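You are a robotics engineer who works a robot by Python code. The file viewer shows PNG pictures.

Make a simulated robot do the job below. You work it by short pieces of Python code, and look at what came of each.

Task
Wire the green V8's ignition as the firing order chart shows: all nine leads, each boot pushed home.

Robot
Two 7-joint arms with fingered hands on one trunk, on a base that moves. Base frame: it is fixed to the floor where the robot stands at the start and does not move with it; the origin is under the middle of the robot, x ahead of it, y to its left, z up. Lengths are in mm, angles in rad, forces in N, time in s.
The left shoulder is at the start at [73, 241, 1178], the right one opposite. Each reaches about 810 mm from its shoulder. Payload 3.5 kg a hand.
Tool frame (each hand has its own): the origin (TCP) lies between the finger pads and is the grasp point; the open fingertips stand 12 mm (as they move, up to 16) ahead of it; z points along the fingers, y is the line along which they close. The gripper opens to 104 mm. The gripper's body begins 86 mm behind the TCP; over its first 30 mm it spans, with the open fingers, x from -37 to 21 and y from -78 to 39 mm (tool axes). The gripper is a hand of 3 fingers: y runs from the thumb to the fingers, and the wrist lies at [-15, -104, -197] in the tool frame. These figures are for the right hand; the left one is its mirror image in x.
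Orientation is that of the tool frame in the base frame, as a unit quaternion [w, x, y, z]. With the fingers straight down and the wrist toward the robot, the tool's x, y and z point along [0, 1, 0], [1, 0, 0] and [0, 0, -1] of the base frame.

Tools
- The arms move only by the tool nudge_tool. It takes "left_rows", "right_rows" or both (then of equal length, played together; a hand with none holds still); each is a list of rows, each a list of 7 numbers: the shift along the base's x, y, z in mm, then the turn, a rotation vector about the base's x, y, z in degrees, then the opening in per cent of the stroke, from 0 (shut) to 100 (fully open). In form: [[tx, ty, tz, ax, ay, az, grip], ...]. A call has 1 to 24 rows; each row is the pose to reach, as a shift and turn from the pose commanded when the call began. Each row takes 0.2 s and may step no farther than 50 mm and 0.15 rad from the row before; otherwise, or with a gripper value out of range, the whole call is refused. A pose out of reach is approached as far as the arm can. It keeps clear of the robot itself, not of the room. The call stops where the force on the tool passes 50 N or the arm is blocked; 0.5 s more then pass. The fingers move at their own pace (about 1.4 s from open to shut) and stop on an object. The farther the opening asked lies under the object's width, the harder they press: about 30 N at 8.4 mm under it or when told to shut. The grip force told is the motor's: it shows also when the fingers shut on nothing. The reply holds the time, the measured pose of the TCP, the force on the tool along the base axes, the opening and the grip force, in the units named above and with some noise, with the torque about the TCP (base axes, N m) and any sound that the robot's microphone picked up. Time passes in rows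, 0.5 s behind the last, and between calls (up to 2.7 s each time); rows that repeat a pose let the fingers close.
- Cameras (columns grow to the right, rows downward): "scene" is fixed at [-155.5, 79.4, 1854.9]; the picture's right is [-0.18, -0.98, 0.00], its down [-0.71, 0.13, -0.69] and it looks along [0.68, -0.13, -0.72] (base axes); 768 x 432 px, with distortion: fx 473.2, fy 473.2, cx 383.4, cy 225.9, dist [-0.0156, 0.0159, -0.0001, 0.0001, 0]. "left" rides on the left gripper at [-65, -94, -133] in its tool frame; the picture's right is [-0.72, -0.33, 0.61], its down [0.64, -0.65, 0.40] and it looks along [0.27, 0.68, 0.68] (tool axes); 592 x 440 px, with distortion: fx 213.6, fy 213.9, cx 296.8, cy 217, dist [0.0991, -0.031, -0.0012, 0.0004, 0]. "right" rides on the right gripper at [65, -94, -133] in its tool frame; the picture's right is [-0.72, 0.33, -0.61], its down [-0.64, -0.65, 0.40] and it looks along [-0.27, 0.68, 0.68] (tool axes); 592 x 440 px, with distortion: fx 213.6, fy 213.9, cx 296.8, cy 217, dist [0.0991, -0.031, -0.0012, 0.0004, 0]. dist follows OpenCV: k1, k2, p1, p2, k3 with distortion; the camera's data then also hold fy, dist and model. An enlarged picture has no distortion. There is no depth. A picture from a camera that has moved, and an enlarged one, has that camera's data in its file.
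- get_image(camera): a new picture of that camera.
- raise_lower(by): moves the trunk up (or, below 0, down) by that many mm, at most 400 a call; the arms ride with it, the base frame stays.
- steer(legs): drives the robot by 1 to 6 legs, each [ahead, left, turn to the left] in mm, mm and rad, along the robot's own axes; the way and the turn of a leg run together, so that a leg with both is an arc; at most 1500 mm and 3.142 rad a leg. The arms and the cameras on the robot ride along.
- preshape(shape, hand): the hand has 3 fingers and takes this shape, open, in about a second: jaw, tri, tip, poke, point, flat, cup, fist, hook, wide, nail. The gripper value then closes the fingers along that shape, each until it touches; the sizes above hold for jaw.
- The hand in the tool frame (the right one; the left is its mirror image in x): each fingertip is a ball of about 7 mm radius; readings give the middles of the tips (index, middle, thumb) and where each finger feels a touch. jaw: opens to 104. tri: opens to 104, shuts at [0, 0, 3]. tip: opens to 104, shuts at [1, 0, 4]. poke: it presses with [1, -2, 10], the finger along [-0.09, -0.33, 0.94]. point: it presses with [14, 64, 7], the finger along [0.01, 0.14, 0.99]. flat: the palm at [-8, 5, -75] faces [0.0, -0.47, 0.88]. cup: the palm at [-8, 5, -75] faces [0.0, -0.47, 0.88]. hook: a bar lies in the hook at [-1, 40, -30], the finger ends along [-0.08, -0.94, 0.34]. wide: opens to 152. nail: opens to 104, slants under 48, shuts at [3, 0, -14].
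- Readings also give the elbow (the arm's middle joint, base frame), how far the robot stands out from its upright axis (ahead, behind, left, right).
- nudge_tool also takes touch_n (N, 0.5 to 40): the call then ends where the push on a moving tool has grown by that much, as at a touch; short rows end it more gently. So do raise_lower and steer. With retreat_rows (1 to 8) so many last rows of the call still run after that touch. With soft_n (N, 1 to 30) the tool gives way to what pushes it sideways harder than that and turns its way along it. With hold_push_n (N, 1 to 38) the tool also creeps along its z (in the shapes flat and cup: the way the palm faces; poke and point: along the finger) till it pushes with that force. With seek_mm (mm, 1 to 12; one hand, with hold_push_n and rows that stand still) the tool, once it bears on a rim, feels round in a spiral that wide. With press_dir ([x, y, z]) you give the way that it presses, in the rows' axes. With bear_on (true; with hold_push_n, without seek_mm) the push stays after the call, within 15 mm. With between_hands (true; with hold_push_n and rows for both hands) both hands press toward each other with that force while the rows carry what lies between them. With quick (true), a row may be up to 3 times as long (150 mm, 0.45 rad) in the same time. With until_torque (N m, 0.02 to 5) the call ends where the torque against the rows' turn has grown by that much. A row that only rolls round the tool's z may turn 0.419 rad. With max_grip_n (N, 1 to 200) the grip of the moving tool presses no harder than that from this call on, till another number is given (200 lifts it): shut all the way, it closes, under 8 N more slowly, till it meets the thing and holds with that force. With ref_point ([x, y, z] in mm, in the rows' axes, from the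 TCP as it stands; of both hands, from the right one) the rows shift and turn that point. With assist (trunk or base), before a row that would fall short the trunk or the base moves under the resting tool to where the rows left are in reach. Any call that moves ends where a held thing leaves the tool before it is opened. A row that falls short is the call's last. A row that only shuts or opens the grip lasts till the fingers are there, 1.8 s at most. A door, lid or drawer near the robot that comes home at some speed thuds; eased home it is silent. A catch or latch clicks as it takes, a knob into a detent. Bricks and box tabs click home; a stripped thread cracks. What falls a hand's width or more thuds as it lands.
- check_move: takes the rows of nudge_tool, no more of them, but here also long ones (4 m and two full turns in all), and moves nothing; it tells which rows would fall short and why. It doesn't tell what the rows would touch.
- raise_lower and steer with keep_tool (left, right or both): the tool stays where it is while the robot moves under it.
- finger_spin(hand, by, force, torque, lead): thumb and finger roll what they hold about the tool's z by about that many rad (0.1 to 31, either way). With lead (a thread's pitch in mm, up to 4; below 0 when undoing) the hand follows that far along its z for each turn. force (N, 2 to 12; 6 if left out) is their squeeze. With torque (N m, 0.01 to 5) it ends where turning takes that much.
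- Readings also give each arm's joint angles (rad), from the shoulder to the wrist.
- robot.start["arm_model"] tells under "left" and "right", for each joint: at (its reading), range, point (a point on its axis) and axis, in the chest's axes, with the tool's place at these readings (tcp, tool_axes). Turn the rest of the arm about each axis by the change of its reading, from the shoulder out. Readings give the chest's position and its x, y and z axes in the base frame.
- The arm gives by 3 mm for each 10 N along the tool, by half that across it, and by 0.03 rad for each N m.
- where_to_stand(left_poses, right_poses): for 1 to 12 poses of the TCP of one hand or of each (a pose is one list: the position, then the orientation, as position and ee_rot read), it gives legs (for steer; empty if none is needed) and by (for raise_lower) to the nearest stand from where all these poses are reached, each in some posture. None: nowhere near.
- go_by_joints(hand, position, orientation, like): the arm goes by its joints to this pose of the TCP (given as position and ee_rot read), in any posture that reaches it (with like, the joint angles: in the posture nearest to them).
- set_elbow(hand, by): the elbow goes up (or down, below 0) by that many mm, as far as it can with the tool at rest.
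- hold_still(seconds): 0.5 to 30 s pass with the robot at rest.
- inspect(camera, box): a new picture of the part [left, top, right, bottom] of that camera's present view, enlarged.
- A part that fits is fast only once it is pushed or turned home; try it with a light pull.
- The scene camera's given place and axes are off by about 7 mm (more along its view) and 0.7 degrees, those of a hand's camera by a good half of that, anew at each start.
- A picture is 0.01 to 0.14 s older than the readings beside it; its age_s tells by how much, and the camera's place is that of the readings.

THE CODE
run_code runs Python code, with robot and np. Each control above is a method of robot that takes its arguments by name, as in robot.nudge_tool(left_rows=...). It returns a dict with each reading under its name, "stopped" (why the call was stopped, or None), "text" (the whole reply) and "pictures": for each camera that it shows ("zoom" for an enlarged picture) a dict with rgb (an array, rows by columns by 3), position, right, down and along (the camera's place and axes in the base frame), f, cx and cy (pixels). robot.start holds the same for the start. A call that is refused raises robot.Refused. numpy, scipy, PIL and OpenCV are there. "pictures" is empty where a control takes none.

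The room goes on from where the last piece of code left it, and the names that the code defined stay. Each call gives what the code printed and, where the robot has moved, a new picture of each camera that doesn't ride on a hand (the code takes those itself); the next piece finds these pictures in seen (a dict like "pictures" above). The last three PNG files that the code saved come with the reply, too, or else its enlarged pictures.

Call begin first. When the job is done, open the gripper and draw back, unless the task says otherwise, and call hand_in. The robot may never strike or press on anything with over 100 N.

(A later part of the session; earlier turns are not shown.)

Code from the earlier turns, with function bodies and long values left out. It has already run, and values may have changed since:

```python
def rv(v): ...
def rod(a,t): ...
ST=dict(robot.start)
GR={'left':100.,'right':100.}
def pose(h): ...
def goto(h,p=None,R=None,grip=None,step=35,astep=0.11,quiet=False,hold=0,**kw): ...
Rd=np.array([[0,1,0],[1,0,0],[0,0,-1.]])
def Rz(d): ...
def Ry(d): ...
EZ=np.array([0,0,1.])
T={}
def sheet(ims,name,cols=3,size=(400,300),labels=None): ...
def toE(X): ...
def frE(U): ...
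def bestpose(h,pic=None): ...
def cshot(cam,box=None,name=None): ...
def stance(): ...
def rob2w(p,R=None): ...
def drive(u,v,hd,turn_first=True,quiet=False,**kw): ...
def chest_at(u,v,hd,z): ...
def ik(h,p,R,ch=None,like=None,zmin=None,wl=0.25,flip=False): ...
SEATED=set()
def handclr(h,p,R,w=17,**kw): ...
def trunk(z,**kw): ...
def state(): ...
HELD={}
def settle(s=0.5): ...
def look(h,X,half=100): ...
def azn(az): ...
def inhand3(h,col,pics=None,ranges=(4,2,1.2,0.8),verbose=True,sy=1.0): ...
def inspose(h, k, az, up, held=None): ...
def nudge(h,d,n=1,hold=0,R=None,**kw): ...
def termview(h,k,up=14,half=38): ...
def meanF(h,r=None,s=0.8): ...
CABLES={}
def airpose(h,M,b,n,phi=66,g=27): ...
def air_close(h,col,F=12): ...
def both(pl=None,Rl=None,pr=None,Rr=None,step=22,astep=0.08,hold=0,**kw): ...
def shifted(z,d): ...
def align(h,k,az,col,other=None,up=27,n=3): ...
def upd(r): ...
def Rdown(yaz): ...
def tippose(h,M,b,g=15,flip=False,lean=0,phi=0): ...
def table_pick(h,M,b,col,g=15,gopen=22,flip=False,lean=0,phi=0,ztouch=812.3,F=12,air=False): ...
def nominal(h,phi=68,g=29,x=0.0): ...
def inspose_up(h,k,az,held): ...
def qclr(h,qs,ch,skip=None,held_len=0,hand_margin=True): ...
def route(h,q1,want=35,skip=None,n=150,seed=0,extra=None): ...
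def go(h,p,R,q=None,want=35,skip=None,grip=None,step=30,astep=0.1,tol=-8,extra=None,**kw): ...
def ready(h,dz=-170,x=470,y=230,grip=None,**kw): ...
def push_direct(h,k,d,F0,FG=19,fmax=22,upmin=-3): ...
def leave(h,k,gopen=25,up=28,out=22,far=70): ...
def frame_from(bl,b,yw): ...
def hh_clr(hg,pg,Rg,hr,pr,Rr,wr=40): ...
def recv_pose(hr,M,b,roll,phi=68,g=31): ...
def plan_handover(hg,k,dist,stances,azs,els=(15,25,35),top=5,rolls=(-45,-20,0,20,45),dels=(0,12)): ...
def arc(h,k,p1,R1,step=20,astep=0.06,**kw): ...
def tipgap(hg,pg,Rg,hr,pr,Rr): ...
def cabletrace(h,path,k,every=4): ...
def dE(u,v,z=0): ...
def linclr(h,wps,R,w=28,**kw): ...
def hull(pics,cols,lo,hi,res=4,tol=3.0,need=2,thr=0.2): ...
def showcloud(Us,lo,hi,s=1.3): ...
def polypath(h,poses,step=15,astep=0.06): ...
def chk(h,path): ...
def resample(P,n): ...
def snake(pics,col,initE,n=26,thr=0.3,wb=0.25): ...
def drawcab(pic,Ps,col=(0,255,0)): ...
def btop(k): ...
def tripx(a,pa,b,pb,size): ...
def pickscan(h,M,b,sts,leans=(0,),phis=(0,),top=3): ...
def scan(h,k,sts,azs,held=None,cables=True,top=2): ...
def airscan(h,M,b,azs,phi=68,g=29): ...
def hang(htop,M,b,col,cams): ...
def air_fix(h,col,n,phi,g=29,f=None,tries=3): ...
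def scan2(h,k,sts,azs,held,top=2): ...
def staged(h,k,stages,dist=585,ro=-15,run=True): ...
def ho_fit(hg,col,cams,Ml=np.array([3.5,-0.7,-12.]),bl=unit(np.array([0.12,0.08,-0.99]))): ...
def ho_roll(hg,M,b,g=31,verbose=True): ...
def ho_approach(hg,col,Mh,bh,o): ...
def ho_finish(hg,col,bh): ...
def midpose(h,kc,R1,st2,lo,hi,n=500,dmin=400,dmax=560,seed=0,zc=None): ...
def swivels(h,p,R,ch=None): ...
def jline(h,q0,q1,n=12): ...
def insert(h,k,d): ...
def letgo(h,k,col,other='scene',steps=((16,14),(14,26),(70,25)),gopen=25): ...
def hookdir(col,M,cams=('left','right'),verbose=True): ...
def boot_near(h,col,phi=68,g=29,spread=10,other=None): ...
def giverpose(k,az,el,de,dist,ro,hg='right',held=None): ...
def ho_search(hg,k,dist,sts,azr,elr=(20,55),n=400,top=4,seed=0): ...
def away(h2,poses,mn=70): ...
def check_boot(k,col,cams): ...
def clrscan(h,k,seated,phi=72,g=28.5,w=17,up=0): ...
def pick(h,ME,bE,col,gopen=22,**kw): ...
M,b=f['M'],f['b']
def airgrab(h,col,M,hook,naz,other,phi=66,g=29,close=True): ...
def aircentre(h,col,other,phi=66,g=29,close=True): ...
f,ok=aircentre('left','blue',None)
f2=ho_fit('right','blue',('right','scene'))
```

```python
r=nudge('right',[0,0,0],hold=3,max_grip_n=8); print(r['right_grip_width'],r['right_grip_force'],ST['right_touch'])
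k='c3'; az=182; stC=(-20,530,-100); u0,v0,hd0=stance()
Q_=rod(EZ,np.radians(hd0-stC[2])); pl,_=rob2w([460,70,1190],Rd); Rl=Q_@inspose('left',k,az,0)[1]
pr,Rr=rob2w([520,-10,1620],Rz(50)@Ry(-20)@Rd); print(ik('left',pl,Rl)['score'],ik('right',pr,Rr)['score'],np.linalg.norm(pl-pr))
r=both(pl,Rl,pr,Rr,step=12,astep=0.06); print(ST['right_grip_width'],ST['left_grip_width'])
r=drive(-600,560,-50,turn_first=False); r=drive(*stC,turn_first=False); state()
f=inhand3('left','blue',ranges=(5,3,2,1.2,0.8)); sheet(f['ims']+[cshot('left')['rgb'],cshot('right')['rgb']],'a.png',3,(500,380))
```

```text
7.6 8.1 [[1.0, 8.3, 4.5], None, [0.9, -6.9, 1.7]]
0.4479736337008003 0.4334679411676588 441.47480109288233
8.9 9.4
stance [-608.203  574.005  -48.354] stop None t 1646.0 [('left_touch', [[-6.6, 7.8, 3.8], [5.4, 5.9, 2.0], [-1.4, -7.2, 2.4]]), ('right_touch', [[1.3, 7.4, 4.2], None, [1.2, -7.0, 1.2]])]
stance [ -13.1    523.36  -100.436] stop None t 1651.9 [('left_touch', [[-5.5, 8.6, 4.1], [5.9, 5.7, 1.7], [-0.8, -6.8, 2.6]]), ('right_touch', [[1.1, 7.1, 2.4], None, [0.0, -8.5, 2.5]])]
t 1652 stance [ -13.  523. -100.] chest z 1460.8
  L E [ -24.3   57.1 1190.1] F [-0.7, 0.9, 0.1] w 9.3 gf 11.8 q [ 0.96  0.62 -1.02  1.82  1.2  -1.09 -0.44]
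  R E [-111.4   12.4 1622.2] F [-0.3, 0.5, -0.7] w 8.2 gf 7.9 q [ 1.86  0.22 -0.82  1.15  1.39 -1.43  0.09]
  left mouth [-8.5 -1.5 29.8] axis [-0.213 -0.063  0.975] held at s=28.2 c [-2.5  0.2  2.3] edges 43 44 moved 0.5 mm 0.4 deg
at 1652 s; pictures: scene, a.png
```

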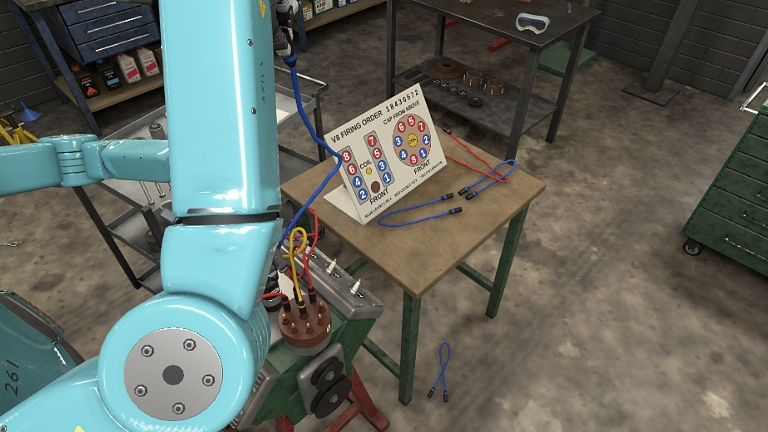

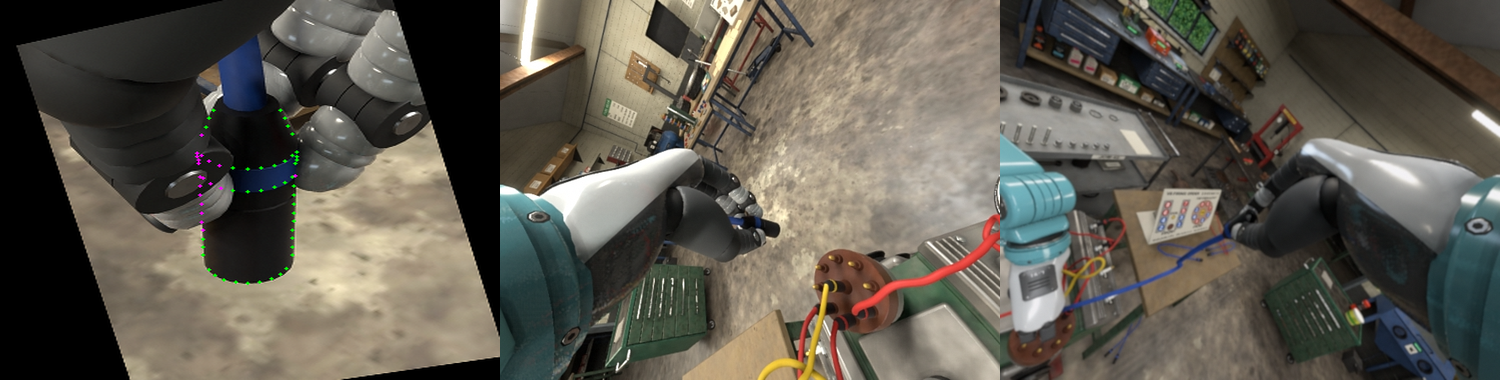

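```python
r=trunk(1400); pl,Rl=inspose('left',k,az,36); pl0,_=pose('left'); pr0,Rr=pose('right'); print(np.round(handclr('left',pl+dE(-22,4,0),Rl,17,skip=k)),np.round(handclr('left',pl,Rl,17,skip=k)))
p1=pl+dE(-22,4,0); r=both(np.r_[p1[:2],pl0[2]-20],Rl,frE([-125,-10,1510]),Rr,step=12,astep=0.05)
r=both(p1,Rl,frE([-135,-15,1410]),Rr,step=12,astep=0.05,hold=1); ims=[look('left',T[k],90)]
r=goto('left',pl,Rl,step=6,quiet=True,hold=2); print(meanF('left',r))
f,d,ok=align('left',k,az,'blue','scene'); print(ok); state()
sheet(f['ims']+[np.array(termview('left',k))]+ims,'a.png',4,(400,400))
```

```text
* left_touch [[-5.9, 8.5, 4.1], [6.6, 6.8, 2.3], [-1.2, -6.7, 2.9]]
  * right_touch [[1.0, 8.0, 2.7], None, [0.8, -7.4, 1.9]]
[ 5. 59.] [-11.  54.]
[-0.48 -0.43  0.17]
  register ['c4'] [-0.58  0.41 -0.19]
  register [] [0. 0. 0.]
  left mouth [-8.  -2.7 30.6] axis [-0.178 -0.115  0.977] held at s=28.5 c [-2.9  0.6  2.8] edges 32 34 moved 1.5 mm 3.6 deg
  lateral [ 2.5 -0.2  0. ] up 35.1 tilt 3.8
  register ['c4'] [-0.24 -0.43  0.55]
  register [] [0. 0. 0.]
  left mouth [-7.  -1.1 31.1] axis [-0.144 -0.067  0.987] held at s=28.5 c [-2.9  0.9  2.9] edges 38 45 moved 1.9 mm 3.4 deg
  lateral [-1.2 -1.   0. ] up 27.2 tilt 3.3
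  register ['c4'] [-0.49  0.03  0.16]
  register [] [0. 0. 0.]
  left mouth [-7.2 -0.8 31.7] axis [-0.153 -0.074  0.986] held at s=28.5 c [-2.9  1.3  3.6] edges 39 42 moved 0.6 mm 0.7 deg
  lateral [-0.1 -1.6  0. ] up 25.9 tilt 0.5
False
t 1662 stance [ -13.  523. -100.] chest z 1401.0
  L E [  16.9   37.1 1011. ] F [-0.1, -0.3, 0.8] w 5.9 gf 8.8 q [ 0.73  0.61 -0.94  1.56  1.28 -0.95 -0.82]
  R E [-134.8  -16.3 1409.4] F [1.0, 0.1, 0.1] w 9.7 gf 8.0 q [ 1.37  0.25 -0.6   1.49  1.09 -1.43  0.04]
at 1662 s; pictures: scene, a.png
```

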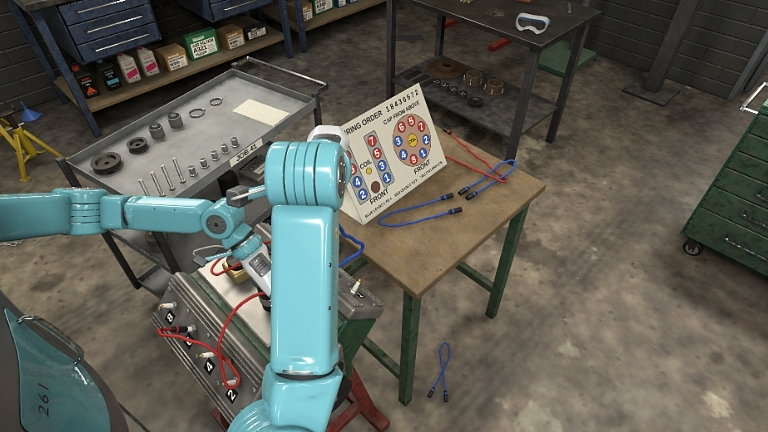

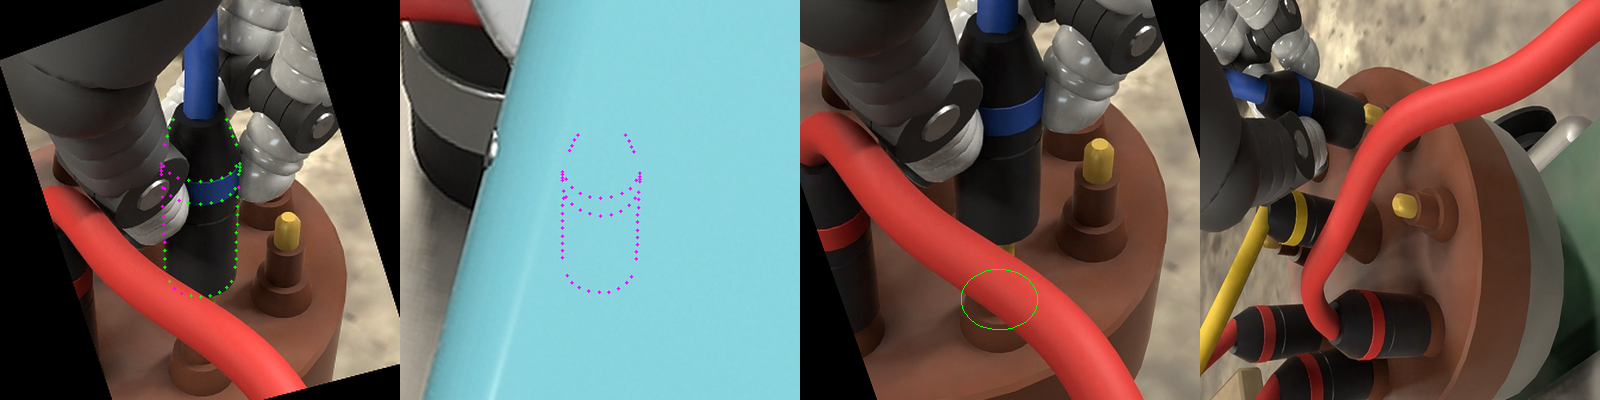

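```python
import inspect as _insp
print(k, az, HELD, GR, SEATED)
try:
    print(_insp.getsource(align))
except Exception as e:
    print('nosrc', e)
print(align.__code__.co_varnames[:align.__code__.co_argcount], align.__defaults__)
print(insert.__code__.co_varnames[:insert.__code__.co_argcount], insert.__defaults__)
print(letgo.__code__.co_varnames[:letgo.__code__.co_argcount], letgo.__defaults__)
from PIL import Image
a=robot.get_image(camera='left')['pictures']['left']['rgb']; b=robot.get_image(camera='right')['pictures']['right']['rgb']
Image.fromarray(np.hstack([a,b])).save('a.png')
```

```text
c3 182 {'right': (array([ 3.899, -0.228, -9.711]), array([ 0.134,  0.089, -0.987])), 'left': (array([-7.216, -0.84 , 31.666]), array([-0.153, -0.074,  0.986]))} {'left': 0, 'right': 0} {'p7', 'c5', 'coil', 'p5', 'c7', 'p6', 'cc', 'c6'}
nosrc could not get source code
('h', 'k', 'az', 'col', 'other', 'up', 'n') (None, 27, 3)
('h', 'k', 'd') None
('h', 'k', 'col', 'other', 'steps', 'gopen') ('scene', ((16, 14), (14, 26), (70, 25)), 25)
at 1662 s; pictures: a.png
```

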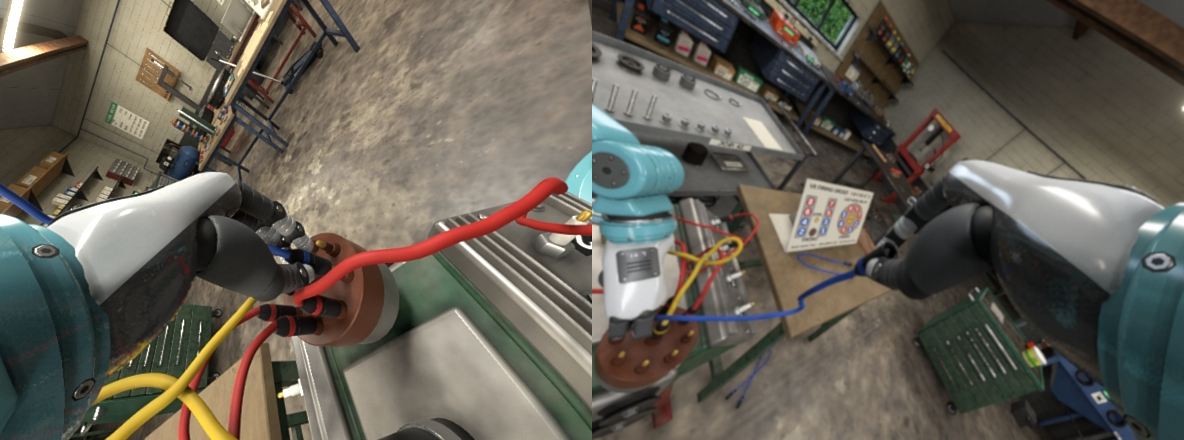

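```python
import types
L=[]
for n,v in list(globals().items()):
    if isinstance(v,types.FunctionType) and v.__globals__ is globals():
        c=v.__code__; args=list(c.co_varnames[:c.co_argcount]); df=list(v.__defaults__ or ())
        s=[a for a in args[:len(args)-len(df)]]+[f"{a}={str(d)[:14] if not isinstance(d,np.ndarray) else 'arr'}" for a,d in zip(args[len(args)-len(df):],df)]
        L.append(f"{n}({','.join(s)})")
txt=' '.join(L); print(len(txt)); print(txt[:4900])
```

```text
6149
shot(cam,name=None,box=None) camK(p) camR(p) ray(p,uv) proj(p,X) onz(p,uv,z) tri(obs) q2R(q) R2q(R) rv(v) unit(v) rod(a,t) fk(h,q,full=False) upd(r) pose(h) brief(r,hs=('left', 'righ) mkrows(h,p,R,grip=None,step=35,astep=0.11,n=None) goto(h,p=None,R=None,grip=None,step=35,astep=0.11,quiet=False,hold=0) L1(x,y) Rz(d) Ry(d) Rx(d) look_pose(h,target,dist,R,uv) zoom_at(cam,full,X,half) capture(h,keys=('cc', 'coil',) sheet(ims,name,cols=3,size=(400, 300),labels=None) yellow(rgb) blobs(rgb) corr(p,h,x) resid(x,obs) orth(M) fkpose(h,st) srcpose(v,src) fit(src,perview=None) _src(v,src) withcam(z,cam) rect(pic,center,half,up,size=400) drawcyl(im,pic,P0,ax,prof,col=(0, 255, 0)) toE(X) frE(U) sres(c) bestpose(h,pic=None) cshot(cam,box=None,name=None) h2(x,y) ha(x,y) ortho(pic,z,u0,u1,v0,v1,res=1.0,grid=100) czoom(cam,X,half=50,full=None) stance() rob2w(p,R=None) drive(u,v,hd,turn_first=True,quiet=False) check_term(h,keys,full=None,verbose=True) mosaic(cam,z,u0,u1,v0,v1,res=1.0,grid=50,half=75) planeview(pic,P0,ex,ey,x0,x1,y0,y1,res=0.3,grid=20) _Ry(t) ik_all(h,p,R) chest_now() chest_at(u,v,hd,z) segdist_torso(A,B) ik(h,p,R,ch=None,like=None,zmin=None,wl=0.25,flip=False) qnow(h) aim(h,target,dist,uvs,dirw=None,wdir=1.0,like=None,zmin=1000,ok=None,n=400,seed=0) handview(hv,ho,plane=x,half=110) _caps(chain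,n=4) handspheres(h,w=17) _box(U,lo,hi) _cyl(U,c,r,z1) _seg(U,a,b,r) envd(P,cables=True) handclr(h,p,R,w=17) armclr(h,s,ch=None) toolR(h,b,zhint,phi,typ) wire(im,pic,segs,col=(0, 255, 0)) boxsegs(lo,hi,f=<function <lam) azdir(k,az) seatpose(h,k,az,phi,typ,g=21,up=0) plan_ins(h,k,phi,typ,stances,seated=(),g=21,azs=range(0, 360, ,top=1,minf=1.5) chroma(rgb,col) boot_samples(o,M,b,P=None) pproj(q,X) occluded(o,X,S) fit_boot(pics,M,b,col,prior=None,occ=None,ranges=(5, 3, 2, 1.2,,fitprof=False,half=42,size=336) table_prior(sz=0.3) dirE(u,v,z=0) pickpose(h,M,b,typ=A,phi=0,g=21,lean=0) best_stance(items,stances,top=3,seated=None) pathclr(h,p,R,w=None) mv(h,p=None,R=None,minc=15,check=True,skip=None) extras(r) settle(s=0.5) trunk(z) state() occ_of(h,p=None,R=None) servo(h,p,R,n=2,tol=0.4) inhand(h,col,extra=None,show=None,tight=1.0) tips(h) runpath(h,path,hold=0,quiet=True) jpath(h,q1,p,R,step=32,astep=0.1) pathclr2(h,path) mvj(h,p,R,q=None,minc=20,grip=None,step=32,astep=0.1) look(h,X,half=100) inhand2(h,col,other=True,tight=0.5,starts=None) find_boots(pic,col,dist,bprior=None) locate(h,X,col,half=80,bprior=arr,verbose=True,maxd=120,occ=None,prior=None) seed(z,uvm,uvb,bprior=arr) grasp_opts(h,M,b,phi,typ,g=26,w=50,back=55,top=3,like=True) layout(htop,Lh,phi=65,typ=B,top=5,zs=(1400,),Rtops=None) azn(az) gpose(h,M,b,n,phi,typ,g) look_boot(h,M,b,col,ranges=(7, 4, 2, 1.2,) drawtips(h,q,im) _upd(r) touchc(h) inhand3(h,col,pics=None,ranges=(4, 2, 1.2, 0.,verbose=True,sy=1.0) inspose(h,k,az,up,held=None) plan2(h,k,stances,held=None,seated=None,azs=range(0, 360, ,top=5,minf=1.0,w=21,like=None,wl=0.05) register(h,k,z=None,verbose=True) mouth_err(h,k,d=arr,tool=None) nudge(h,d,n=1,hold=0,R=None) termview(h,k,up=14,half=38) log(h,k,r,d=arr) notes(r) meanF(h,r=None,s=0.8) boot_on(h,k,col,up0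,show=None) cable_at(pics,X,col,nrm=arr,half=80,res=0.5,verbose=False) flatpose(h,X,t,n,up=True,zin=2.0) _envd0(P,skip=None,seated=None,table=True,stub=25) locate2(X,col,cams=('left', 'righ,half=70,bprior=arr,maxd=90,verbose=True) fit2(X,col,cams,b=arr,ranges=(8, 5, 3, 2, 1) nominal(h,phi=68,g=29,x=0.0) airpose(h,M,b,n,phi=66,g=27) air_approach(h,M,b,n,col,phi=66,g=27,back=65,w=46,other=scene,pre=True,minc=12) air_centre(h,M,b,n,col,phi=66,g=27,other=None) air_close(h,col,F=12) sample(h,M,b,col,n=3,other=None,phi=66,g=27,dt=0.5) both(pl=None,Rl=None,pr=None,Rr=None,step=22,astep=0.08,hold=0) shifted(z,d) measure(h,k,col,other=None,ranges=(4, 2, 1.2, 0.,verbose=True) align(h,k,az,col,other=None,up=27,n=3) descend(h,k,d,target=6.5,fmax=6.5,F0=None) collar(h,k,az,col,up0,F0=None,other=None,gopen=27,phi=82,fmax=26,s0=42.5,FG=18,verbose=True) release(h,k,col,gopen=28,out=14) stand_fit(h,k,col,up0,other=None) nullF(h,k,F0,tol=0.9,n=3,r=None) pulltest(h,k,az,col,other=None,Fp=5.5,phi=78) ready(h,dz=-170,x=470,y=230,grip=None) Rdown(yaz) tippose(h,M,b,g=15,flip=False,lean=0,phi=0) table_pick(h,M,b,col,g=15,gopen=22,flip=False,lean=0,phi=0,ztouch=812.3,F=12,air=False) inspose_up(h,k,az,held) qclr(h,qs,ch,skip=None,held_len=0,hand_margin=True) route(h,q1,want=35,skip=None,n=150,seed=0,extra=None) go(h,p,R,q=None,want=35,skip=None,grip=None,step=30,astep=0.1,tol=-8,extra=None) push_direct(h,k,d,F0,FG=19,fmax=22,upmin=-3) leave(h,k,gopen=25,up=28,out=22,far=70) frame_from(bl,b,yw) hh_clr(hg,pg,Rg,hr,pr,Rr,wr=40) recv_pose(hr,M,b,roll,phi=68,g=31) plan_handover(hg,k,dist,stances,azs,els=(15, 25, 35),top=5,rolls=(-45, -20, 0, ,dels=(0, 12)) arc(h,k,p1,R1,step=20,astep=0.06) giverpose(k,az,el,de,dist,ro,hg=right,held=None) tipgap(hg,pg,Rg,hr,pr,Rr) scan(h,k,sts,azs,hel
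at 1662 s; pictures: none, as the robot has not moved
```

```python
f,d,ok=align('left',k,az,'blue',None)
print(ok,d)
state()
```

```text
register ['c4'] [-0.23  0.1  -0.  ]
  left mouth [-7.4 -1.2 30.8] axis [-0.15  -0.072  0.986] held at s=28.1 c [-3.2  0.8  3.1] edges 38 44 moved 0.9 mm 0.2 deg
  lateral [0.2 0.5 0. ] up 26.7 tilt 0.2
True [-0.232  0.099 -0.001]
t 1662 stance [ -13.  523. -100.] chest z 1401.0
  L E [  16.9   37.1 1011. ] F [-0.1, -0.3, 0.8] w 5.9 gf 8.8 q [ 0.73  0.61 -0.94  1.56  1.28 -0.95 -0.82]
  R E [-134.8  -16.3 1409.4] F [1.0, 0.1, 0.1] w 9.7 gf 8.0 q [ 1.37  0.25 -0.6   1.49  1.09 -1.43  0.04]
at 1662 s; pictures: 2726_zoom.png, 2728_zoom.png
```

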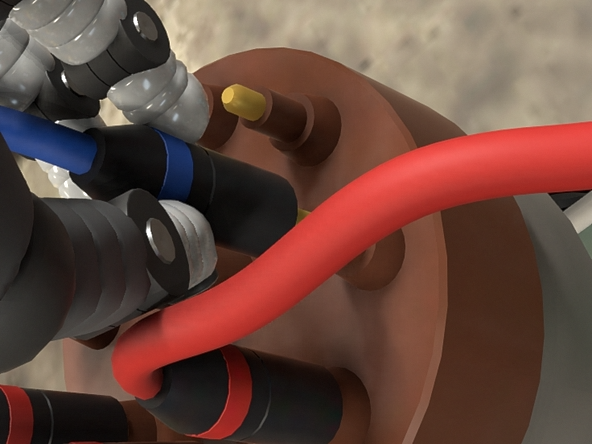

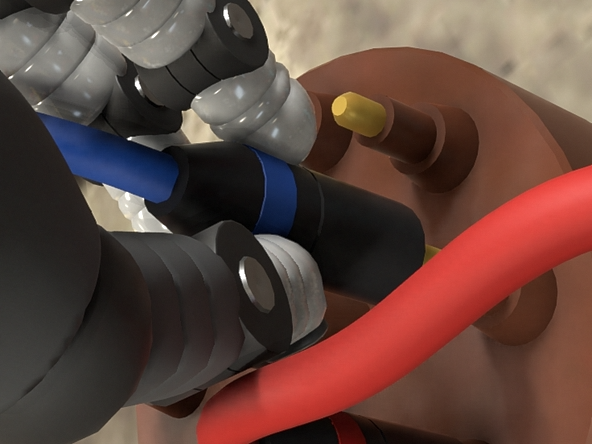

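```python
snap,up,F0=insert('left',k,d)
print(snap,up)
state()
```

```text
up 16.5 lat [0.1 1.6 0. ] Fax 1.6 Flat [-1.   0.3  0. ] w 5.9  []
  up 12.2 lat [0.4 2.  0. ] Fax 2.8 Flat [-1.4 -0.6  0. ] w 5.1  []
  up 10.8 lat [0.3 1.  0. ] Fax 5.7 Flat [-1.   0.7  0. ] w 5.2  []
  up 8.8 lat [-1.5  2.5  0. ] Fax 8.4 Flat [-0.5  0.3  0. ] w 5.4  []
  grip 4.0 18.4 [[-8.4, 8.2, 5.4], [5.4, 5.6, 3.9], [-1.3, -6.4, 3.1]]
  up 5.9 lat [-0.5  1.1  0. ] Fax 13.8 Flat [-0.9  1.5  0. ] w 4.1  []
  up 4.6 lat [-0.   0.8  0. ] Fax 18.3 Flat [-0.8  2.1  0. ] w 4.1  []
  HEARD snap
  up 0.6 lat [-0.1  0.9  0. ] Fax 17.2 Flat [0.3 2.3 0. ] w 4.1  [('heard', 'snap')]
   [[-7.3, 9.3, 4.8], [5.2, 5.4, 2.2], [-1.1, -5.8, 3.2]] 19.1
snap True
t 1674 stance [ -13.  523. -100.] chest z 1400.9
  L E [ 18.7  38.9 986.1] F [-1.4, -2.6, 0.6] w 3.7 gf 19.0 q [ 0.7   0.59 -0.95  1.5   1.28 -0.91 -0.87]
  R E [-135.1  -16.  1410. ] F [-0.6, 0.3, -0.4] w 9.2 gf 8.0 q [ 1.37  0.25 -0.6   1.49  1.09 -1.43  0.04]
True 8.755604267930313
t 1674 stance [ -13.  523. -100.] chest z 1400.9
  L E [ 18.7  38.9 986.1] F [-1.4, -2.6, 0.6] w 3.7 gf 19.0 q [ 0.7   0.59 -0.95  1.5   1.28 -0.91 -0.87]
  R E [-135.1  -16.  1410. ] F [-0.6, 0.3, -0.4] w 9.2 gf 8.0 q [ 1.37  0.25 -0.6   1.49  1.09 -1.43  0.04]
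at 1674 s; pictures: scene, a.png
```

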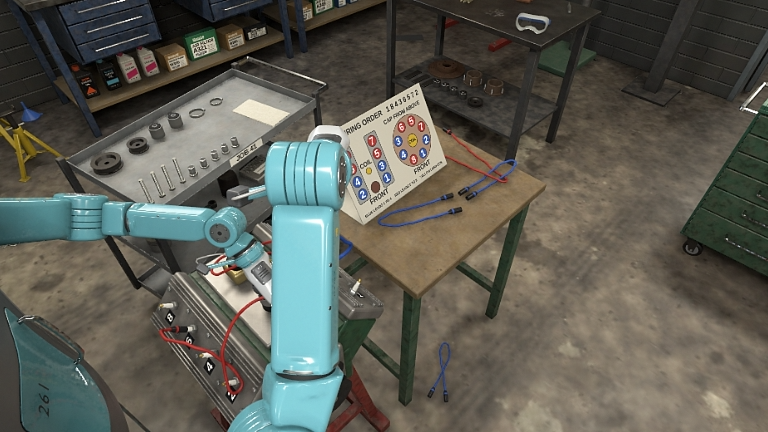

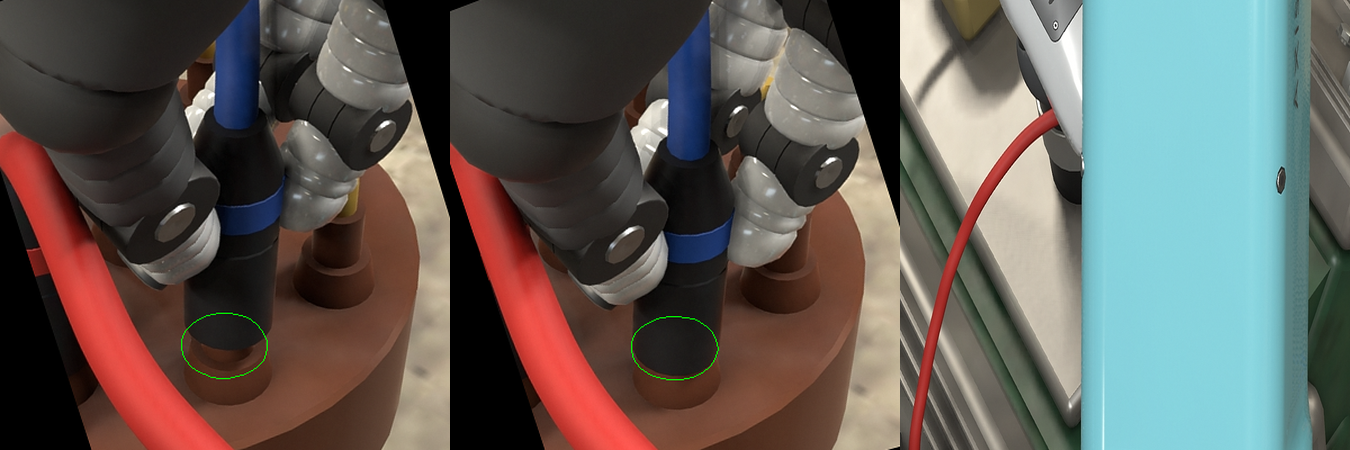

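```python
r=letgo('left',k,'blue',None)
print(r)
state()
print(SEATED)
```

```text
standing: up 0.2 tilt [ 2.7 -0.6  0.1] edges 61 62
  way out [[8.0, 39.0], [27.0, 60.0], [45.0, 91.0]]
  [] [-1.0, -0.9, -1.7]   [] [-0.5, -0.4, -0.2]   [] [-0.1, -0.2, 0.1] 
{'M': array([478.639, 177.182, 952.458]), 'b': array([ 0.047, -0.011, -0.999]), 'P': {'R': 7.9, 'b0': 28.0, 'b1': 34.0, 'L': 44.5, 'r': 4.8}, 'n': 61, 'N': 62, 'ims': [<PIL.Image.Image image mode=RGB size=336x336 at 0x7FEFA45F2CB0>], 'qs': [{'rgb': array([[[0, 0, 0],
        [0, 0, 0],
        [0, 0, 0],
        ...,
        [0, 0, 0],
        [0, 0, 0],
        [0, 0, 0]],

       [[0, 0, 0],
        [0, 0, 0],
        [0, 0, 0],
        ...,
        [0, 0, 0],
        [0, 0, 0],
        [0, 0, 0]],

       [[0, 0, 0],
        [0, 0, 0],
        [0, 0, 0],
        ...,
        [0, 0, 0],
        [0, 0, 0],
        [0, 0, 0]],

       ...,

       [[0, 0, 0],
        [0, 0, 0],
        [0, 0, 0],
        ...,
        [0, 0, 0],
        [0, 0, 0],
        [0, 0, 0]],

       [[0, 0, 0],
        [0, 0, 0],
        [0, 0, 0],
        ...,
        [0, 0, 0],
        [0, 0, 0],
        [0, 0, 0]],

       [[0, 0, 0],
        [0, 0, 0],
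        [0, 0, 0],
        ...,
        [0, 0, 0],
        [0, 0, 0],
        [0, 0, 0]]], shape=(336, 336, 3), dtype=uint8), 'position': array([ 515.891,  313.437, 1103.691]), 'right': array([-0.964,  0.265,  0.   ]), 'down': array([ 0.178,  0.648, -0.741]), 'along': array([-0.196, -0.714, -0.672]), 'f': np.float64(765.8623142291545), 'cx': 167.5, 'cy': 167.5, 'lum': array([[1.265, 1.265, 1.265, ..., 1.265, 1.265, 1.265],
       [1.265, 1.265, 1.265, ..., 1.265, 1.265, 1.265],
       [1.265, 1.265, 1.265, ..., 1.265, 1.265, 1.265],
       ...,
       [1.265, 1.265, 1.265, ..., 1.265, 1.265, 1.265],
       [1.265, 1.265, 1.265, ..., 1.265, 1.265, 1.265],
       [1.265, 1.265, 1.265, ..., 1.265, 1.265, 1.265]], shape=(336, 336), dtype=float32), 'chr': array([[0., 0., 0., ..., 0., 0., 0.],
       [0., 0., 0., ..., 0., 0., 0.],
       [0., 0., 0., ..., 0., 0., 0.],
       ...,
       [0., 0., 0., ..., 0., 0., 0.],
       [0., 0., 0., ..., 0., 0., 0.],
       [0., 0., 0., ..., 0., 0., 0.]], shape=(336, 336), dtype=float32)}], 'up': np.float64(0.18257866015112612), 'tilt': array([ 2.687, -0.614,  0.066]), 'd': array([0., 0., 0.])}
t 1679 stance [ -13.  523. -100.] chest z 1400.3
  L E [  45.4   99.2 1084.9] F [-0.1, -0.2, 0.1] w 25.0 gf 0.2 q [ 0.69  0.83 -0.87  1.99  1.25 -1.05 -0.54]
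  R E [-135.5  -15.2 1410.8] F [0.4, -0.9, -0.7] w 9.2 gf 8.2 q [ 1.37  0.25 -0.6   1.49  1.09 -1.43  0.04]
{'p7', 'c5', 'c3', 'coil', 'p5', 'c7', 'p6', 'cc', 'c6'}
at 1679 s; pictures: scene, 2748_zoom.png, 2750_zoom.png
```

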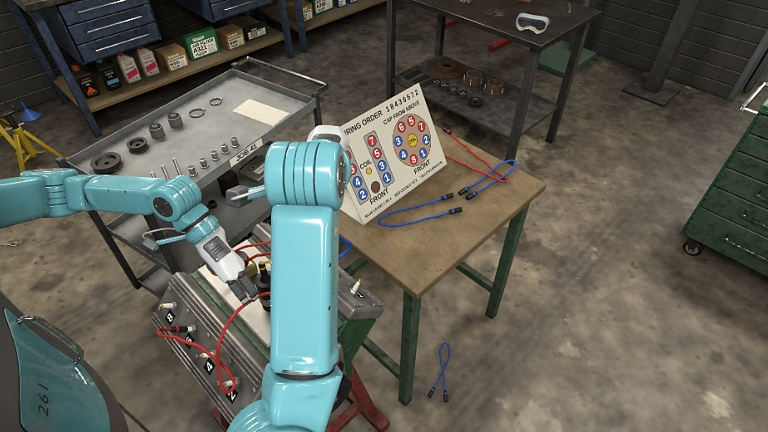

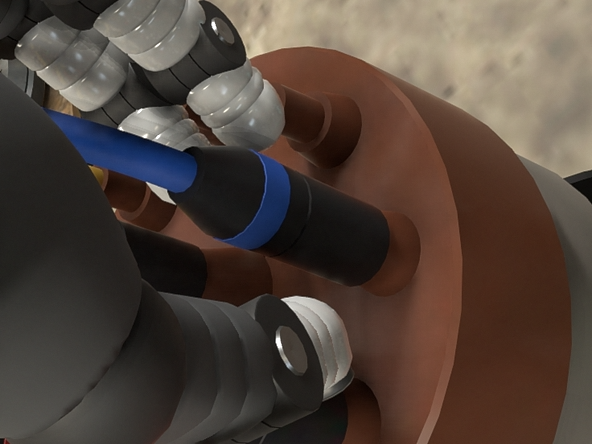

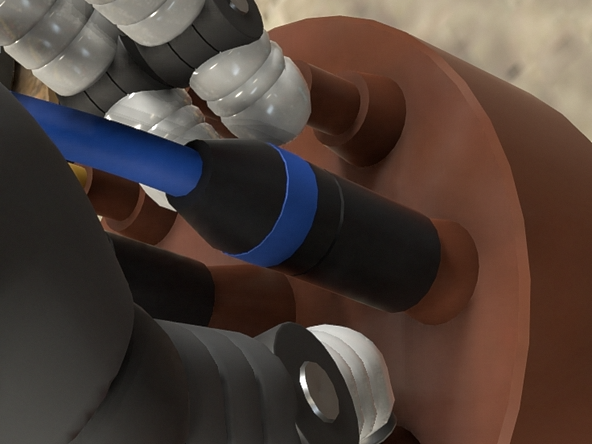

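```python
import dis, io
pr,Rr=pose('right')
print(toE(pr), np.round(Rr,2))
for a_ in [(200,70,0,450,-15),(200,65,0,450,-15),(200,60,12,450,-15)]:
    g=giverpose('c3',*a_)
    print(a_, toE(g[0]), np.degrees(np.linalg.norm(rv(g[1]@Rr.T))) if False else '', [np.shape(x) for x in g])
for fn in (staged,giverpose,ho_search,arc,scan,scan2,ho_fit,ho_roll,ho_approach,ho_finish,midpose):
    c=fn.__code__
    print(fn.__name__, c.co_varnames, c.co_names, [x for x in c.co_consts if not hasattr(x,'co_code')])
```

```text
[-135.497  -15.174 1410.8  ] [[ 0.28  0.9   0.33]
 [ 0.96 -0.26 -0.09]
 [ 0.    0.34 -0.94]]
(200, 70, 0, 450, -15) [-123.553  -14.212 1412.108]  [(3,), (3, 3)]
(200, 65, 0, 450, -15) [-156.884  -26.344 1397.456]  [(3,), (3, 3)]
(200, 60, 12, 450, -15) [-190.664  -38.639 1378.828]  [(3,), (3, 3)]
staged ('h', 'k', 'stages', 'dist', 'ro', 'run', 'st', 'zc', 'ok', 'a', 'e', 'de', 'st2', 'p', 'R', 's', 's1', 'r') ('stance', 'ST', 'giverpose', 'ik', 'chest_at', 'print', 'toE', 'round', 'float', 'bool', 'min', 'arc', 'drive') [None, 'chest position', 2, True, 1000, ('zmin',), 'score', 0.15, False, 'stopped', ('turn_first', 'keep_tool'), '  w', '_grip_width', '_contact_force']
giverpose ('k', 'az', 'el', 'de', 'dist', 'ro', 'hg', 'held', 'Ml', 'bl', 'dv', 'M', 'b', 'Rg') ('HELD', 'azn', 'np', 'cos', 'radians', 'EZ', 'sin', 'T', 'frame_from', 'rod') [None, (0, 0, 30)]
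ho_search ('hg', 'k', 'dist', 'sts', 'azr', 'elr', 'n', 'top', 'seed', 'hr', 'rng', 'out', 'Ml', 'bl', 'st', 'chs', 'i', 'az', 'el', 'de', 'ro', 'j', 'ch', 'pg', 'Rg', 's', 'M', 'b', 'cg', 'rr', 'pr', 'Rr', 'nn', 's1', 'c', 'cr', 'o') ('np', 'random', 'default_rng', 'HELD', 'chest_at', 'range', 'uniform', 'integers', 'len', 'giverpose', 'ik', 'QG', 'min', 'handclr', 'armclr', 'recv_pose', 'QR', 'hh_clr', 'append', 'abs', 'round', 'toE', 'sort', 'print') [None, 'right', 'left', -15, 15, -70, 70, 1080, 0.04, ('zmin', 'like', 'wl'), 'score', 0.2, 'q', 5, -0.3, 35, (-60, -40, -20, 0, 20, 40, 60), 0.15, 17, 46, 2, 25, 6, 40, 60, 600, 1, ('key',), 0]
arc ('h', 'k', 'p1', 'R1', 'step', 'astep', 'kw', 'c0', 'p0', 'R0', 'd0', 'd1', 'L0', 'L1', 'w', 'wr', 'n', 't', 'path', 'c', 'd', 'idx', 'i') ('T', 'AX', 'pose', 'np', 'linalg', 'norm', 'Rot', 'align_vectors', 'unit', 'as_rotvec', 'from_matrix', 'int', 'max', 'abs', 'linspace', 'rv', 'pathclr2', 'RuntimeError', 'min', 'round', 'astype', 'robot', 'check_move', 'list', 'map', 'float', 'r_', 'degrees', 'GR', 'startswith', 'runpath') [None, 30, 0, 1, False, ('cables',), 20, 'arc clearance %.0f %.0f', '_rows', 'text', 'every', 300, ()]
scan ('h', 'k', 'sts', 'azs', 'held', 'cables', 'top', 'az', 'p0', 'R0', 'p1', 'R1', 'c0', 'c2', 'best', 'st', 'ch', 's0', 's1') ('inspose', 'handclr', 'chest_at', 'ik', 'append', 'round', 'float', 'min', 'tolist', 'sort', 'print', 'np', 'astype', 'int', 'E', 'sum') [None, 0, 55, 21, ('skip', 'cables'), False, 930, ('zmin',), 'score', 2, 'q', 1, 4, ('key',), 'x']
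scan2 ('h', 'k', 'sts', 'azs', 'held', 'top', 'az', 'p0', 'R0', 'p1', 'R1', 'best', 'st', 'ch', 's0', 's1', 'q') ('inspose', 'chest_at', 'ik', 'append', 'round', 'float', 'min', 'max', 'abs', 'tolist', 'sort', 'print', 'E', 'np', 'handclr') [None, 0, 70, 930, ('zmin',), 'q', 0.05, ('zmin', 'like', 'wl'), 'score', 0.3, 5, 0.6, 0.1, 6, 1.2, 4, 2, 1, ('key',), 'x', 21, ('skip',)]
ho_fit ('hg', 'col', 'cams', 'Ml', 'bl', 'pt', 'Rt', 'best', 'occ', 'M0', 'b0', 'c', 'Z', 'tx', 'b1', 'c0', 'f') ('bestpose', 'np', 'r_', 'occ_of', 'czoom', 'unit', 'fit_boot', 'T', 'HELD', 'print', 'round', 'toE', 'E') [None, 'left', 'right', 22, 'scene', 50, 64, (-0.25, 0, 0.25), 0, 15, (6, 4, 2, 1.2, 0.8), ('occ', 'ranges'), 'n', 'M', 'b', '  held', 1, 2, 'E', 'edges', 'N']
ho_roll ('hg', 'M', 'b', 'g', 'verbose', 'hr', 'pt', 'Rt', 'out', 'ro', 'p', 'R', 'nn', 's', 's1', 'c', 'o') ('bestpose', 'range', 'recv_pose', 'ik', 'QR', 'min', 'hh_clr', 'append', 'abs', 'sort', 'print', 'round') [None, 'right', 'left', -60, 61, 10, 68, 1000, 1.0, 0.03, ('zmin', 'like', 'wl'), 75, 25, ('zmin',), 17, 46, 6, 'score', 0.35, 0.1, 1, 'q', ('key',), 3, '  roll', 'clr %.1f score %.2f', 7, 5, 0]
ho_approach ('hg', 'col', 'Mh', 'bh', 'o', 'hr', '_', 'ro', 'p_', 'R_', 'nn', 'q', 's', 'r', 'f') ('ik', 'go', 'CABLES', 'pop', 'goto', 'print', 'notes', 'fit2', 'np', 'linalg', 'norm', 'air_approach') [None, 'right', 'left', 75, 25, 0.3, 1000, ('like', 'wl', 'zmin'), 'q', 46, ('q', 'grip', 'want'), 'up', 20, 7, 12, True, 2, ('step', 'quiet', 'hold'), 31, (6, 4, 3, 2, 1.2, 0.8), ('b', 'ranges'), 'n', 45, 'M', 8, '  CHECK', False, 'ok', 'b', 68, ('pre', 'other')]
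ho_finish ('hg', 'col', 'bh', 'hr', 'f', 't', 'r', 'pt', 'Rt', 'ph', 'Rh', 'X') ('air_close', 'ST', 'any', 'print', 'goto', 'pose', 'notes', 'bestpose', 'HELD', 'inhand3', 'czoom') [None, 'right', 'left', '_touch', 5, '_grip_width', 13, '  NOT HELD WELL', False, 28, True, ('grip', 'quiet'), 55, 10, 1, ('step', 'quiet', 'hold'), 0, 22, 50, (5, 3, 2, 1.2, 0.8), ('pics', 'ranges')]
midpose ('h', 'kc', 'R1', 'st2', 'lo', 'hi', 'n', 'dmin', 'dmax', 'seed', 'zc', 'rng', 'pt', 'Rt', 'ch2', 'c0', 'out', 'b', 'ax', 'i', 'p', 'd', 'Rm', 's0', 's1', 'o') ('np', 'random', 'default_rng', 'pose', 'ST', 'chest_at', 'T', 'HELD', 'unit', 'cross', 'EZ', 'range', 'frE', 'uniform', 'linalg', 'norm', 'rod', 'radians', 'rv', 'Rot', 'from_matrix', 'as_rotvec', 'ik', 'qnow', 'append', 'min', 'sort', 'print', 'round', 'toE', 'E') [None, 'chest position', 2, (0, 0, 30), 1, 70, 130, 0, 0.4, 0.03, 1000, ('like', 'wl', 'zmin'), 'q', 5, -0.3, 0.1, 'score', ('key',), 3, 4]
at 1679 s; pictures: none, as the robot has not moved
```

```python
print({kk:np.shape(v) for kk,v in CABLES.items()}); print(CABLES['6'][:2], T['c3'], btop('c3'))
pt,Rt=bestpose('right'); Ml,bl=HELD['right']
top=pt+Rt@(Ml+bl*-45) if False else None
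Mw=pt+Rt@Ml; bw=Rt@bl
print('mouth',toE(Mw),'axis',bw, 'rear',toE(Mw-45*bw))
```

```text
{'5': (22, 3), '7': (11, 3), '6': (28, 3), 'y': (6, 3)}
[[ 510.582  170.264  997.247]
 [ 505.481  179.991 1013.909]] [478.347 176.661 968.575] [ 16.504  39.708 997.275]
mouth [-133.994   -9.972 1419.208] axis [-0.208  0.199  0.958] rear [-131.208  -22.619 1376.112]
at 1679 s; pictures: none, as the robot has not moved
```

```python
A=frE(btop('c3')); B=Mw-45*bw
CABLES['up']=np.array([A, A+[0,0,60], (A+B)/2+[0,0,20], B-bw*50, B])
ready('left',dz=-70,x=425,y=360,grip=46)
CABLES.pop('up')
state()
sts=[(-380,-570,-20,1275),(-400,-520,-20,1275),(-420,-450,-10,1275),(-380,-600,0,1275),(-380,-600,10,1300),(-400,-500,-30,1250),(-400,-400,-30,1250)]
scan2('left','p3',sts,range(240,331,15),nominal('left'))
```

```text
t 1682 stance [ -13.  523. -100.] chest z 1400.3
  L E [ 262.    40.8 1333.1] F [0.6, 0.1, -0.5] w 46.8 gf 0.1 q [ 0.72  1.6  -0.37  2.07  1.69 -0.93  0.08]
  R E [-135.6  -14.8 1410.9] F [-0.1, -0.3, -0.4] w 8.0 gf 8.5 q [ 1.37  0.25 -0.6   1.49  1.09 -1.43  0.04]
240 x [ 0.8 -0.6 -0.1] [38. 67.] [(0.4, (-400, -400, -30, 1250), [0.6, 1.1, -0.7, 1.8, 1.1, -1.6, -1.2]), (0.39, (-420, -450, -10, 1275), [1.1, 0.6, -1.2, 1.2, 1.1, -1.5, -1.5])]
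255 x [ 0.9 -0.4  0.1] [40. 86.] [(0.44, (-420, -450, -10, 1275), [1.0, 0.7, -1.2, 1.4, 0.9, -1.4, -1.2]), (0.41, (-400, -400, -30, 1250), [0.4, 1.0, -0.5, 1.9, 0.9, -1.5, -1.0])]
270 x [ 0.9 -0.3  0.3] [40. 81.] [(0.44, (-420, -450, -10, 1275), [0.9, 0.7, -1.2, 1.5, 0.7, -1.3, -0.9]), (0.43, (-380, -600, 0, 1275), [0.7, 0.7, -0.7, 1.5, 0.7, -1.3, -1.3])]
285 x [ 0.9 -0.1  0.4] [40. 73.] [(0.44, (-420, -450, -10, 1275), [0.9, 0.7, -1.2, 1.6, 0.5, -1.3, -0.6]), (0.44, (-380, -600, 0, 1275), [0.6, 0.7, -0.7, 1.6, 0.5, -1.2, -1.0])]
300 x [0.8 0.1 0.6] [40. 68.] [(0.44, (-380, -570, -20, 1275), [-0.1, 0.7, 0.0, 1.9, 0.1, -1.3, -0.8]), (0.44, (-420, -450, -10, 1275), [0.8, 0.7, -1.1, 1.6, 0.2, -1.4, -0.3])]
315 x [0.7 0.2 0.7] [40. 65.] [(0.44, (-380, -570, -20, 1275), [-0.1, 0.7, -0.1, 1.9, -0.1, -1.3, -0.4]), (0.44, (-380, -600, 0, 1275), [0.6, 0.7, -0.9, 1.6, -0.0, -1.2, -0.3])]
330 x [0.5 0.3 0.8] [40. 64.] [(0.44, (-380, -600, 0, 1275), [0.6, 0.7, -1.1, 1.6, -0.2, -1.3, 0.1]), (0.43, (-380, -570, -20, 1275), [-0.1, 0.7, -0.3, 1.9, -0.4, -1.4, -0.1])]
at 1683 s; pictures: scene
```

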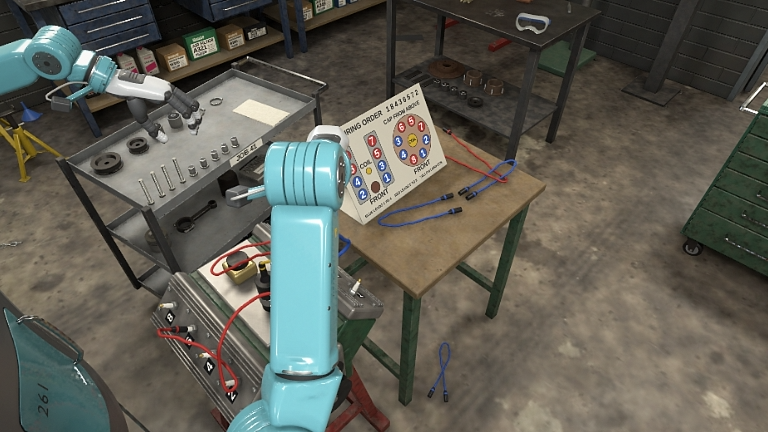

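```python
sts=[(-420,-450,-10,1400),(-420,-450,10,1400),(-420,-550,14,1400),(-420,-620,14,1400),(-420,-350,-10,1400),(-450,-400,0,1350),(-420,-550,14,1330),(-420,-450,0,1300)]
out=ho_search('right','c3',440,sts,(230,300),(20,55),n=700,top=8)
```

```text
0.65 257 46 -2 12 (-420, -450, 10, 1400) 0 6.9 141 [ 1.2  0.4 -1.2  1.9  1.6 -0.4 -0.4] [ 0.2  0.4  0.   1.7  2.2 -1.2  0.5] [ -50. -257. 1317.]
0.65 251 39 3 16 (-420, -550, 14, 1400) 0 7.3 132 [ 0.8  0.2 -1.   1.9  0.8 -0.5 -0. ] [ 0.3  0.4  0.1  1.4  2.2 -1.5  0.4] [ -93. -284. 1276.]
0.65 255 40 0 18 (-420, -550, 14, 1400) 0 7.0 135 [ 1.   0.3 -1.1  1.8  1.3 -0.3 -0.4] [ 0.3  0.4  0.1  1.4  2.1 -1.5  0.4] [ -71. -286. 1281.]
0.64 246 35 2 34 (-420, -550, 14, 1330) 0 5.5 138 [ 1.   0.2 -1.1  2.1  0.8 -0.6 -0.1] [ 0.3  0.6  0.   1.7  2.4 -1.5  0.5] [-132. -287. 1253.]
0.63 249 54 6 31 (-420, -450, 10, 1400) 0 5.6 135 [ 1.5  0.1 -1.2  1.6  1.6 -0.8 -0.3] [ 0.2  0.3  0.1  1.7  2.4 -1.3  0.7] [ -77. -199. 1356.]
0.63 259 33 13 21 (-420, -550, 14, 1400) 0 6.7 117 [ 0.9  0.3 -1.1  1.7  1.7 -0.5 -0.9] [ 0.3  0.2  0.1  1.4  2.1 -1.4  0.3] [ -53. -324. 1236.]
0.63 246 25 7 24 (-450, -400, 0, 1350) 0 6.4 131 [ 0.6  0.6 -1.   2.2  1.8 -0.4 -1.2] [-0.1  0.6 -0.2  2.   2.2 -0.9  0.2] [-145. -325. 1185.]
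0.63 240 53 -13 39 (-450, -400, 0, 1350) 0 5.2 185 [ 1.4  0.2 -1.2  1.9  1.3 -0.5 -0.3] [ 0.2  0.7  0.2  1.9  2.4 -1.3  0.7] [-118. -192. 1348.]
at 1683 s; pictures: none, as the robot has not moved
```

```python
stages=[(195,60,0,(-250,530,-80)),(190,56,0,(-420,520,-60)),(205,62,0,(-500,200,-30)),(232,58,0,(-500,-150,-5)),(252,50,-2,(-420,-450,10))]
print(staged('right','c3',stages,dist=440,ro=-5,run=False))
```

```text
195 60 [-190.  -18. 1371.] None 0.08
190 56 [-219.   -5. 1355.] 0.44 0.45
205 62 [-165.  -48. 1379.] None 0.41
232 58 [-121. -141. 1364.] 0.45 0.31
252 50 [ -66. -223. 1329.] 0.45 0.43
False
at 1683 s; pictures: none, as the robot has not moved
```

```python
def autostages(h,k,seq,dist,ro=-5,azs=range(150,300,10),els=(45,55,65),des=(0,),verbose=True):
    zc=ST['chest position'][2]
    cur=tuple(stance()); out=[]
    for st2 in seq:
        c0=chest_at(cur[0],cur[1],cur[2],zc); c1=chest_at(*st2[:3],zc); cm=chest_at(*((np.array(cur[:3])+np.array(st2[:3]))/2),zc)
        best=[]
        for a in azs:
            for e in els:
                for de in des:
                    p,R=giverpose(k,a,e,de,dist,ro)
                    ss=[ik(h,p,R,c,zmin=1000) for c in (c0,cm,c1)]
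                    if any(s is None for s in ss): continue
                    hd=(cur[2]+st2[2])/2
                    best.append((min(s['score'] for s in ss)-0.001*abs(((a-(hd-99+360)+180)%360)-180),a,e,de,[round(float(s['score']),2) for s in ss]))
        best.sort(key=lambda x:-x[0])
        if verbose: print(st2,best[:3])
        if not best: return None
        out.append((best[0][1],best[0][2],best[0][3],st2)); cur=st2
    return out
import time; t0=time.time()
stages=autostages('right','c3',[(-220,540,-80),(-420,520,-58),(-490,220,-35),(-490,-120,-10),(-420,-450,10)],440)
print(time.time()-t0, stages)
```

```text
(-220, 540, -80) [(np.float64(0.44897516649498553), 170, 55, 0, [0.45, 0.45, 0.45]), (np.float64(0.4481166924375996), 170, 45, 0, [0.45, 0.45, 0.45]), (np.float64(0.4457477971806003), 170, 65, 0, [0.45, 0.45, 0.45])]
(-420, 520, -58) [(np.float64(0.43781073731974135), 190, 55, 0, [0.44, 0.45, 0.45]), (np.float64(0.4376387550268364), 180, 45, 0, [0.45, 0.45, 0.45]), (np.float64(0.436913554718383), 180, 55, 0, [0.45, 0.45, 0.45])]
(-490, 220, -35) [(np.float64(0.2929624568445166), 190, 65, 0, [0.44, 0.45, 0.32]), (np.float64(0.1928741286985949), 200, 55, 0, [0.38, 0.45, 0.21]), (np.float64(0.18204749834062595), 180, 65, 0, [0.45, 0.45, 0.22])]
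(-490, -120, -10) [(np.float64(0.43115306255324193), 230, 65, 0, [0.44, 0.45, 0.44]), (np.float64(0.3671496385323564), 220, 65, 0, [0.45, 0.45, 0.39]), (np.float64(0.2622743060963899), 240, 65, 0, [0.26, 0.44, 0.44])]
(-420, -450, 10) [(np.float64(0.4383927987239023), 260, 45, 0, [0.44, 0.45, 0.44]), (np.float64(0.4276704122761564), 260, 55, 0, [0.44, 0.44, 0.43]), (np.float64(0.41457801213497125), 250, 55, 0, [0.45, 0.44, 0.43])]
0.1329965591430664 [(170, 55, 0, (-220, 540, -80)), (190, 55, 0, (-420, 520, -58)), (190, 65, 0, (-490, 220, -35)), (230, 65, 0, (-490, -120, -10)), (260, 45, 0, (-420, -450, 10))]
at 1683 s; pictures: none, as the robot has not moved
```

```python
print(staged('right','c3',stages[:3],dist=440,ro=-5,run=True))
state()
a=cshot('right'); Image.fromarray(a['rgb']).save('a.png')
```

```text
170 55 [-226.   80. 1351.] 0.45 0.45
190 55 [-225.   -6. 1351.] 0.44 0.45
190 65 [-161.    6. 1389.] 0.44 0.32
stance [-222.254  540.976  -80.096] stop None t 1693.6 [('right_touch', [[1.0, 7.7, 4.0], None, [0.6, -6.9, 2.4]])]
  w 5.6 [0.8, 1.5, 0.2]
stance [-417.925  522.33   -57.808] stop None t 1703.5 [('right_touch', [[0.9, 7.7, 3.3], None, [1.1, -8.1, 3.5]])]
  w 7.5 [-0.5, 0.6, -0.3]
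stance [-485.613  215.39   -35.176] stop None t 1714.9 [('right_touch', [[0.9, 8.1, 4.9], None, [1.0, -8.1, 2.5]])]
  w 7.6 [0.2, 0.0, -0.3]
True
t 1715 stance [-486.  215.  -35.] chest z 1397.7
  L E [  67.7  262.2 1332.2] F [-0.7, -0.1, 0.7] w 46.8 gf 0.1 q [ 0.72  1.59 -0.36  2.07  1.69 -0.95  0.08]
  R E [-164.     1.4 1388.1] F [0.2, 0.0, -0.3] w 7.6 gf 7.7 q [ 1.1   0.3  -0.59  2.33  0.83 -1.59  0.74]
at 1715 s; pictures: scene, a.png
```

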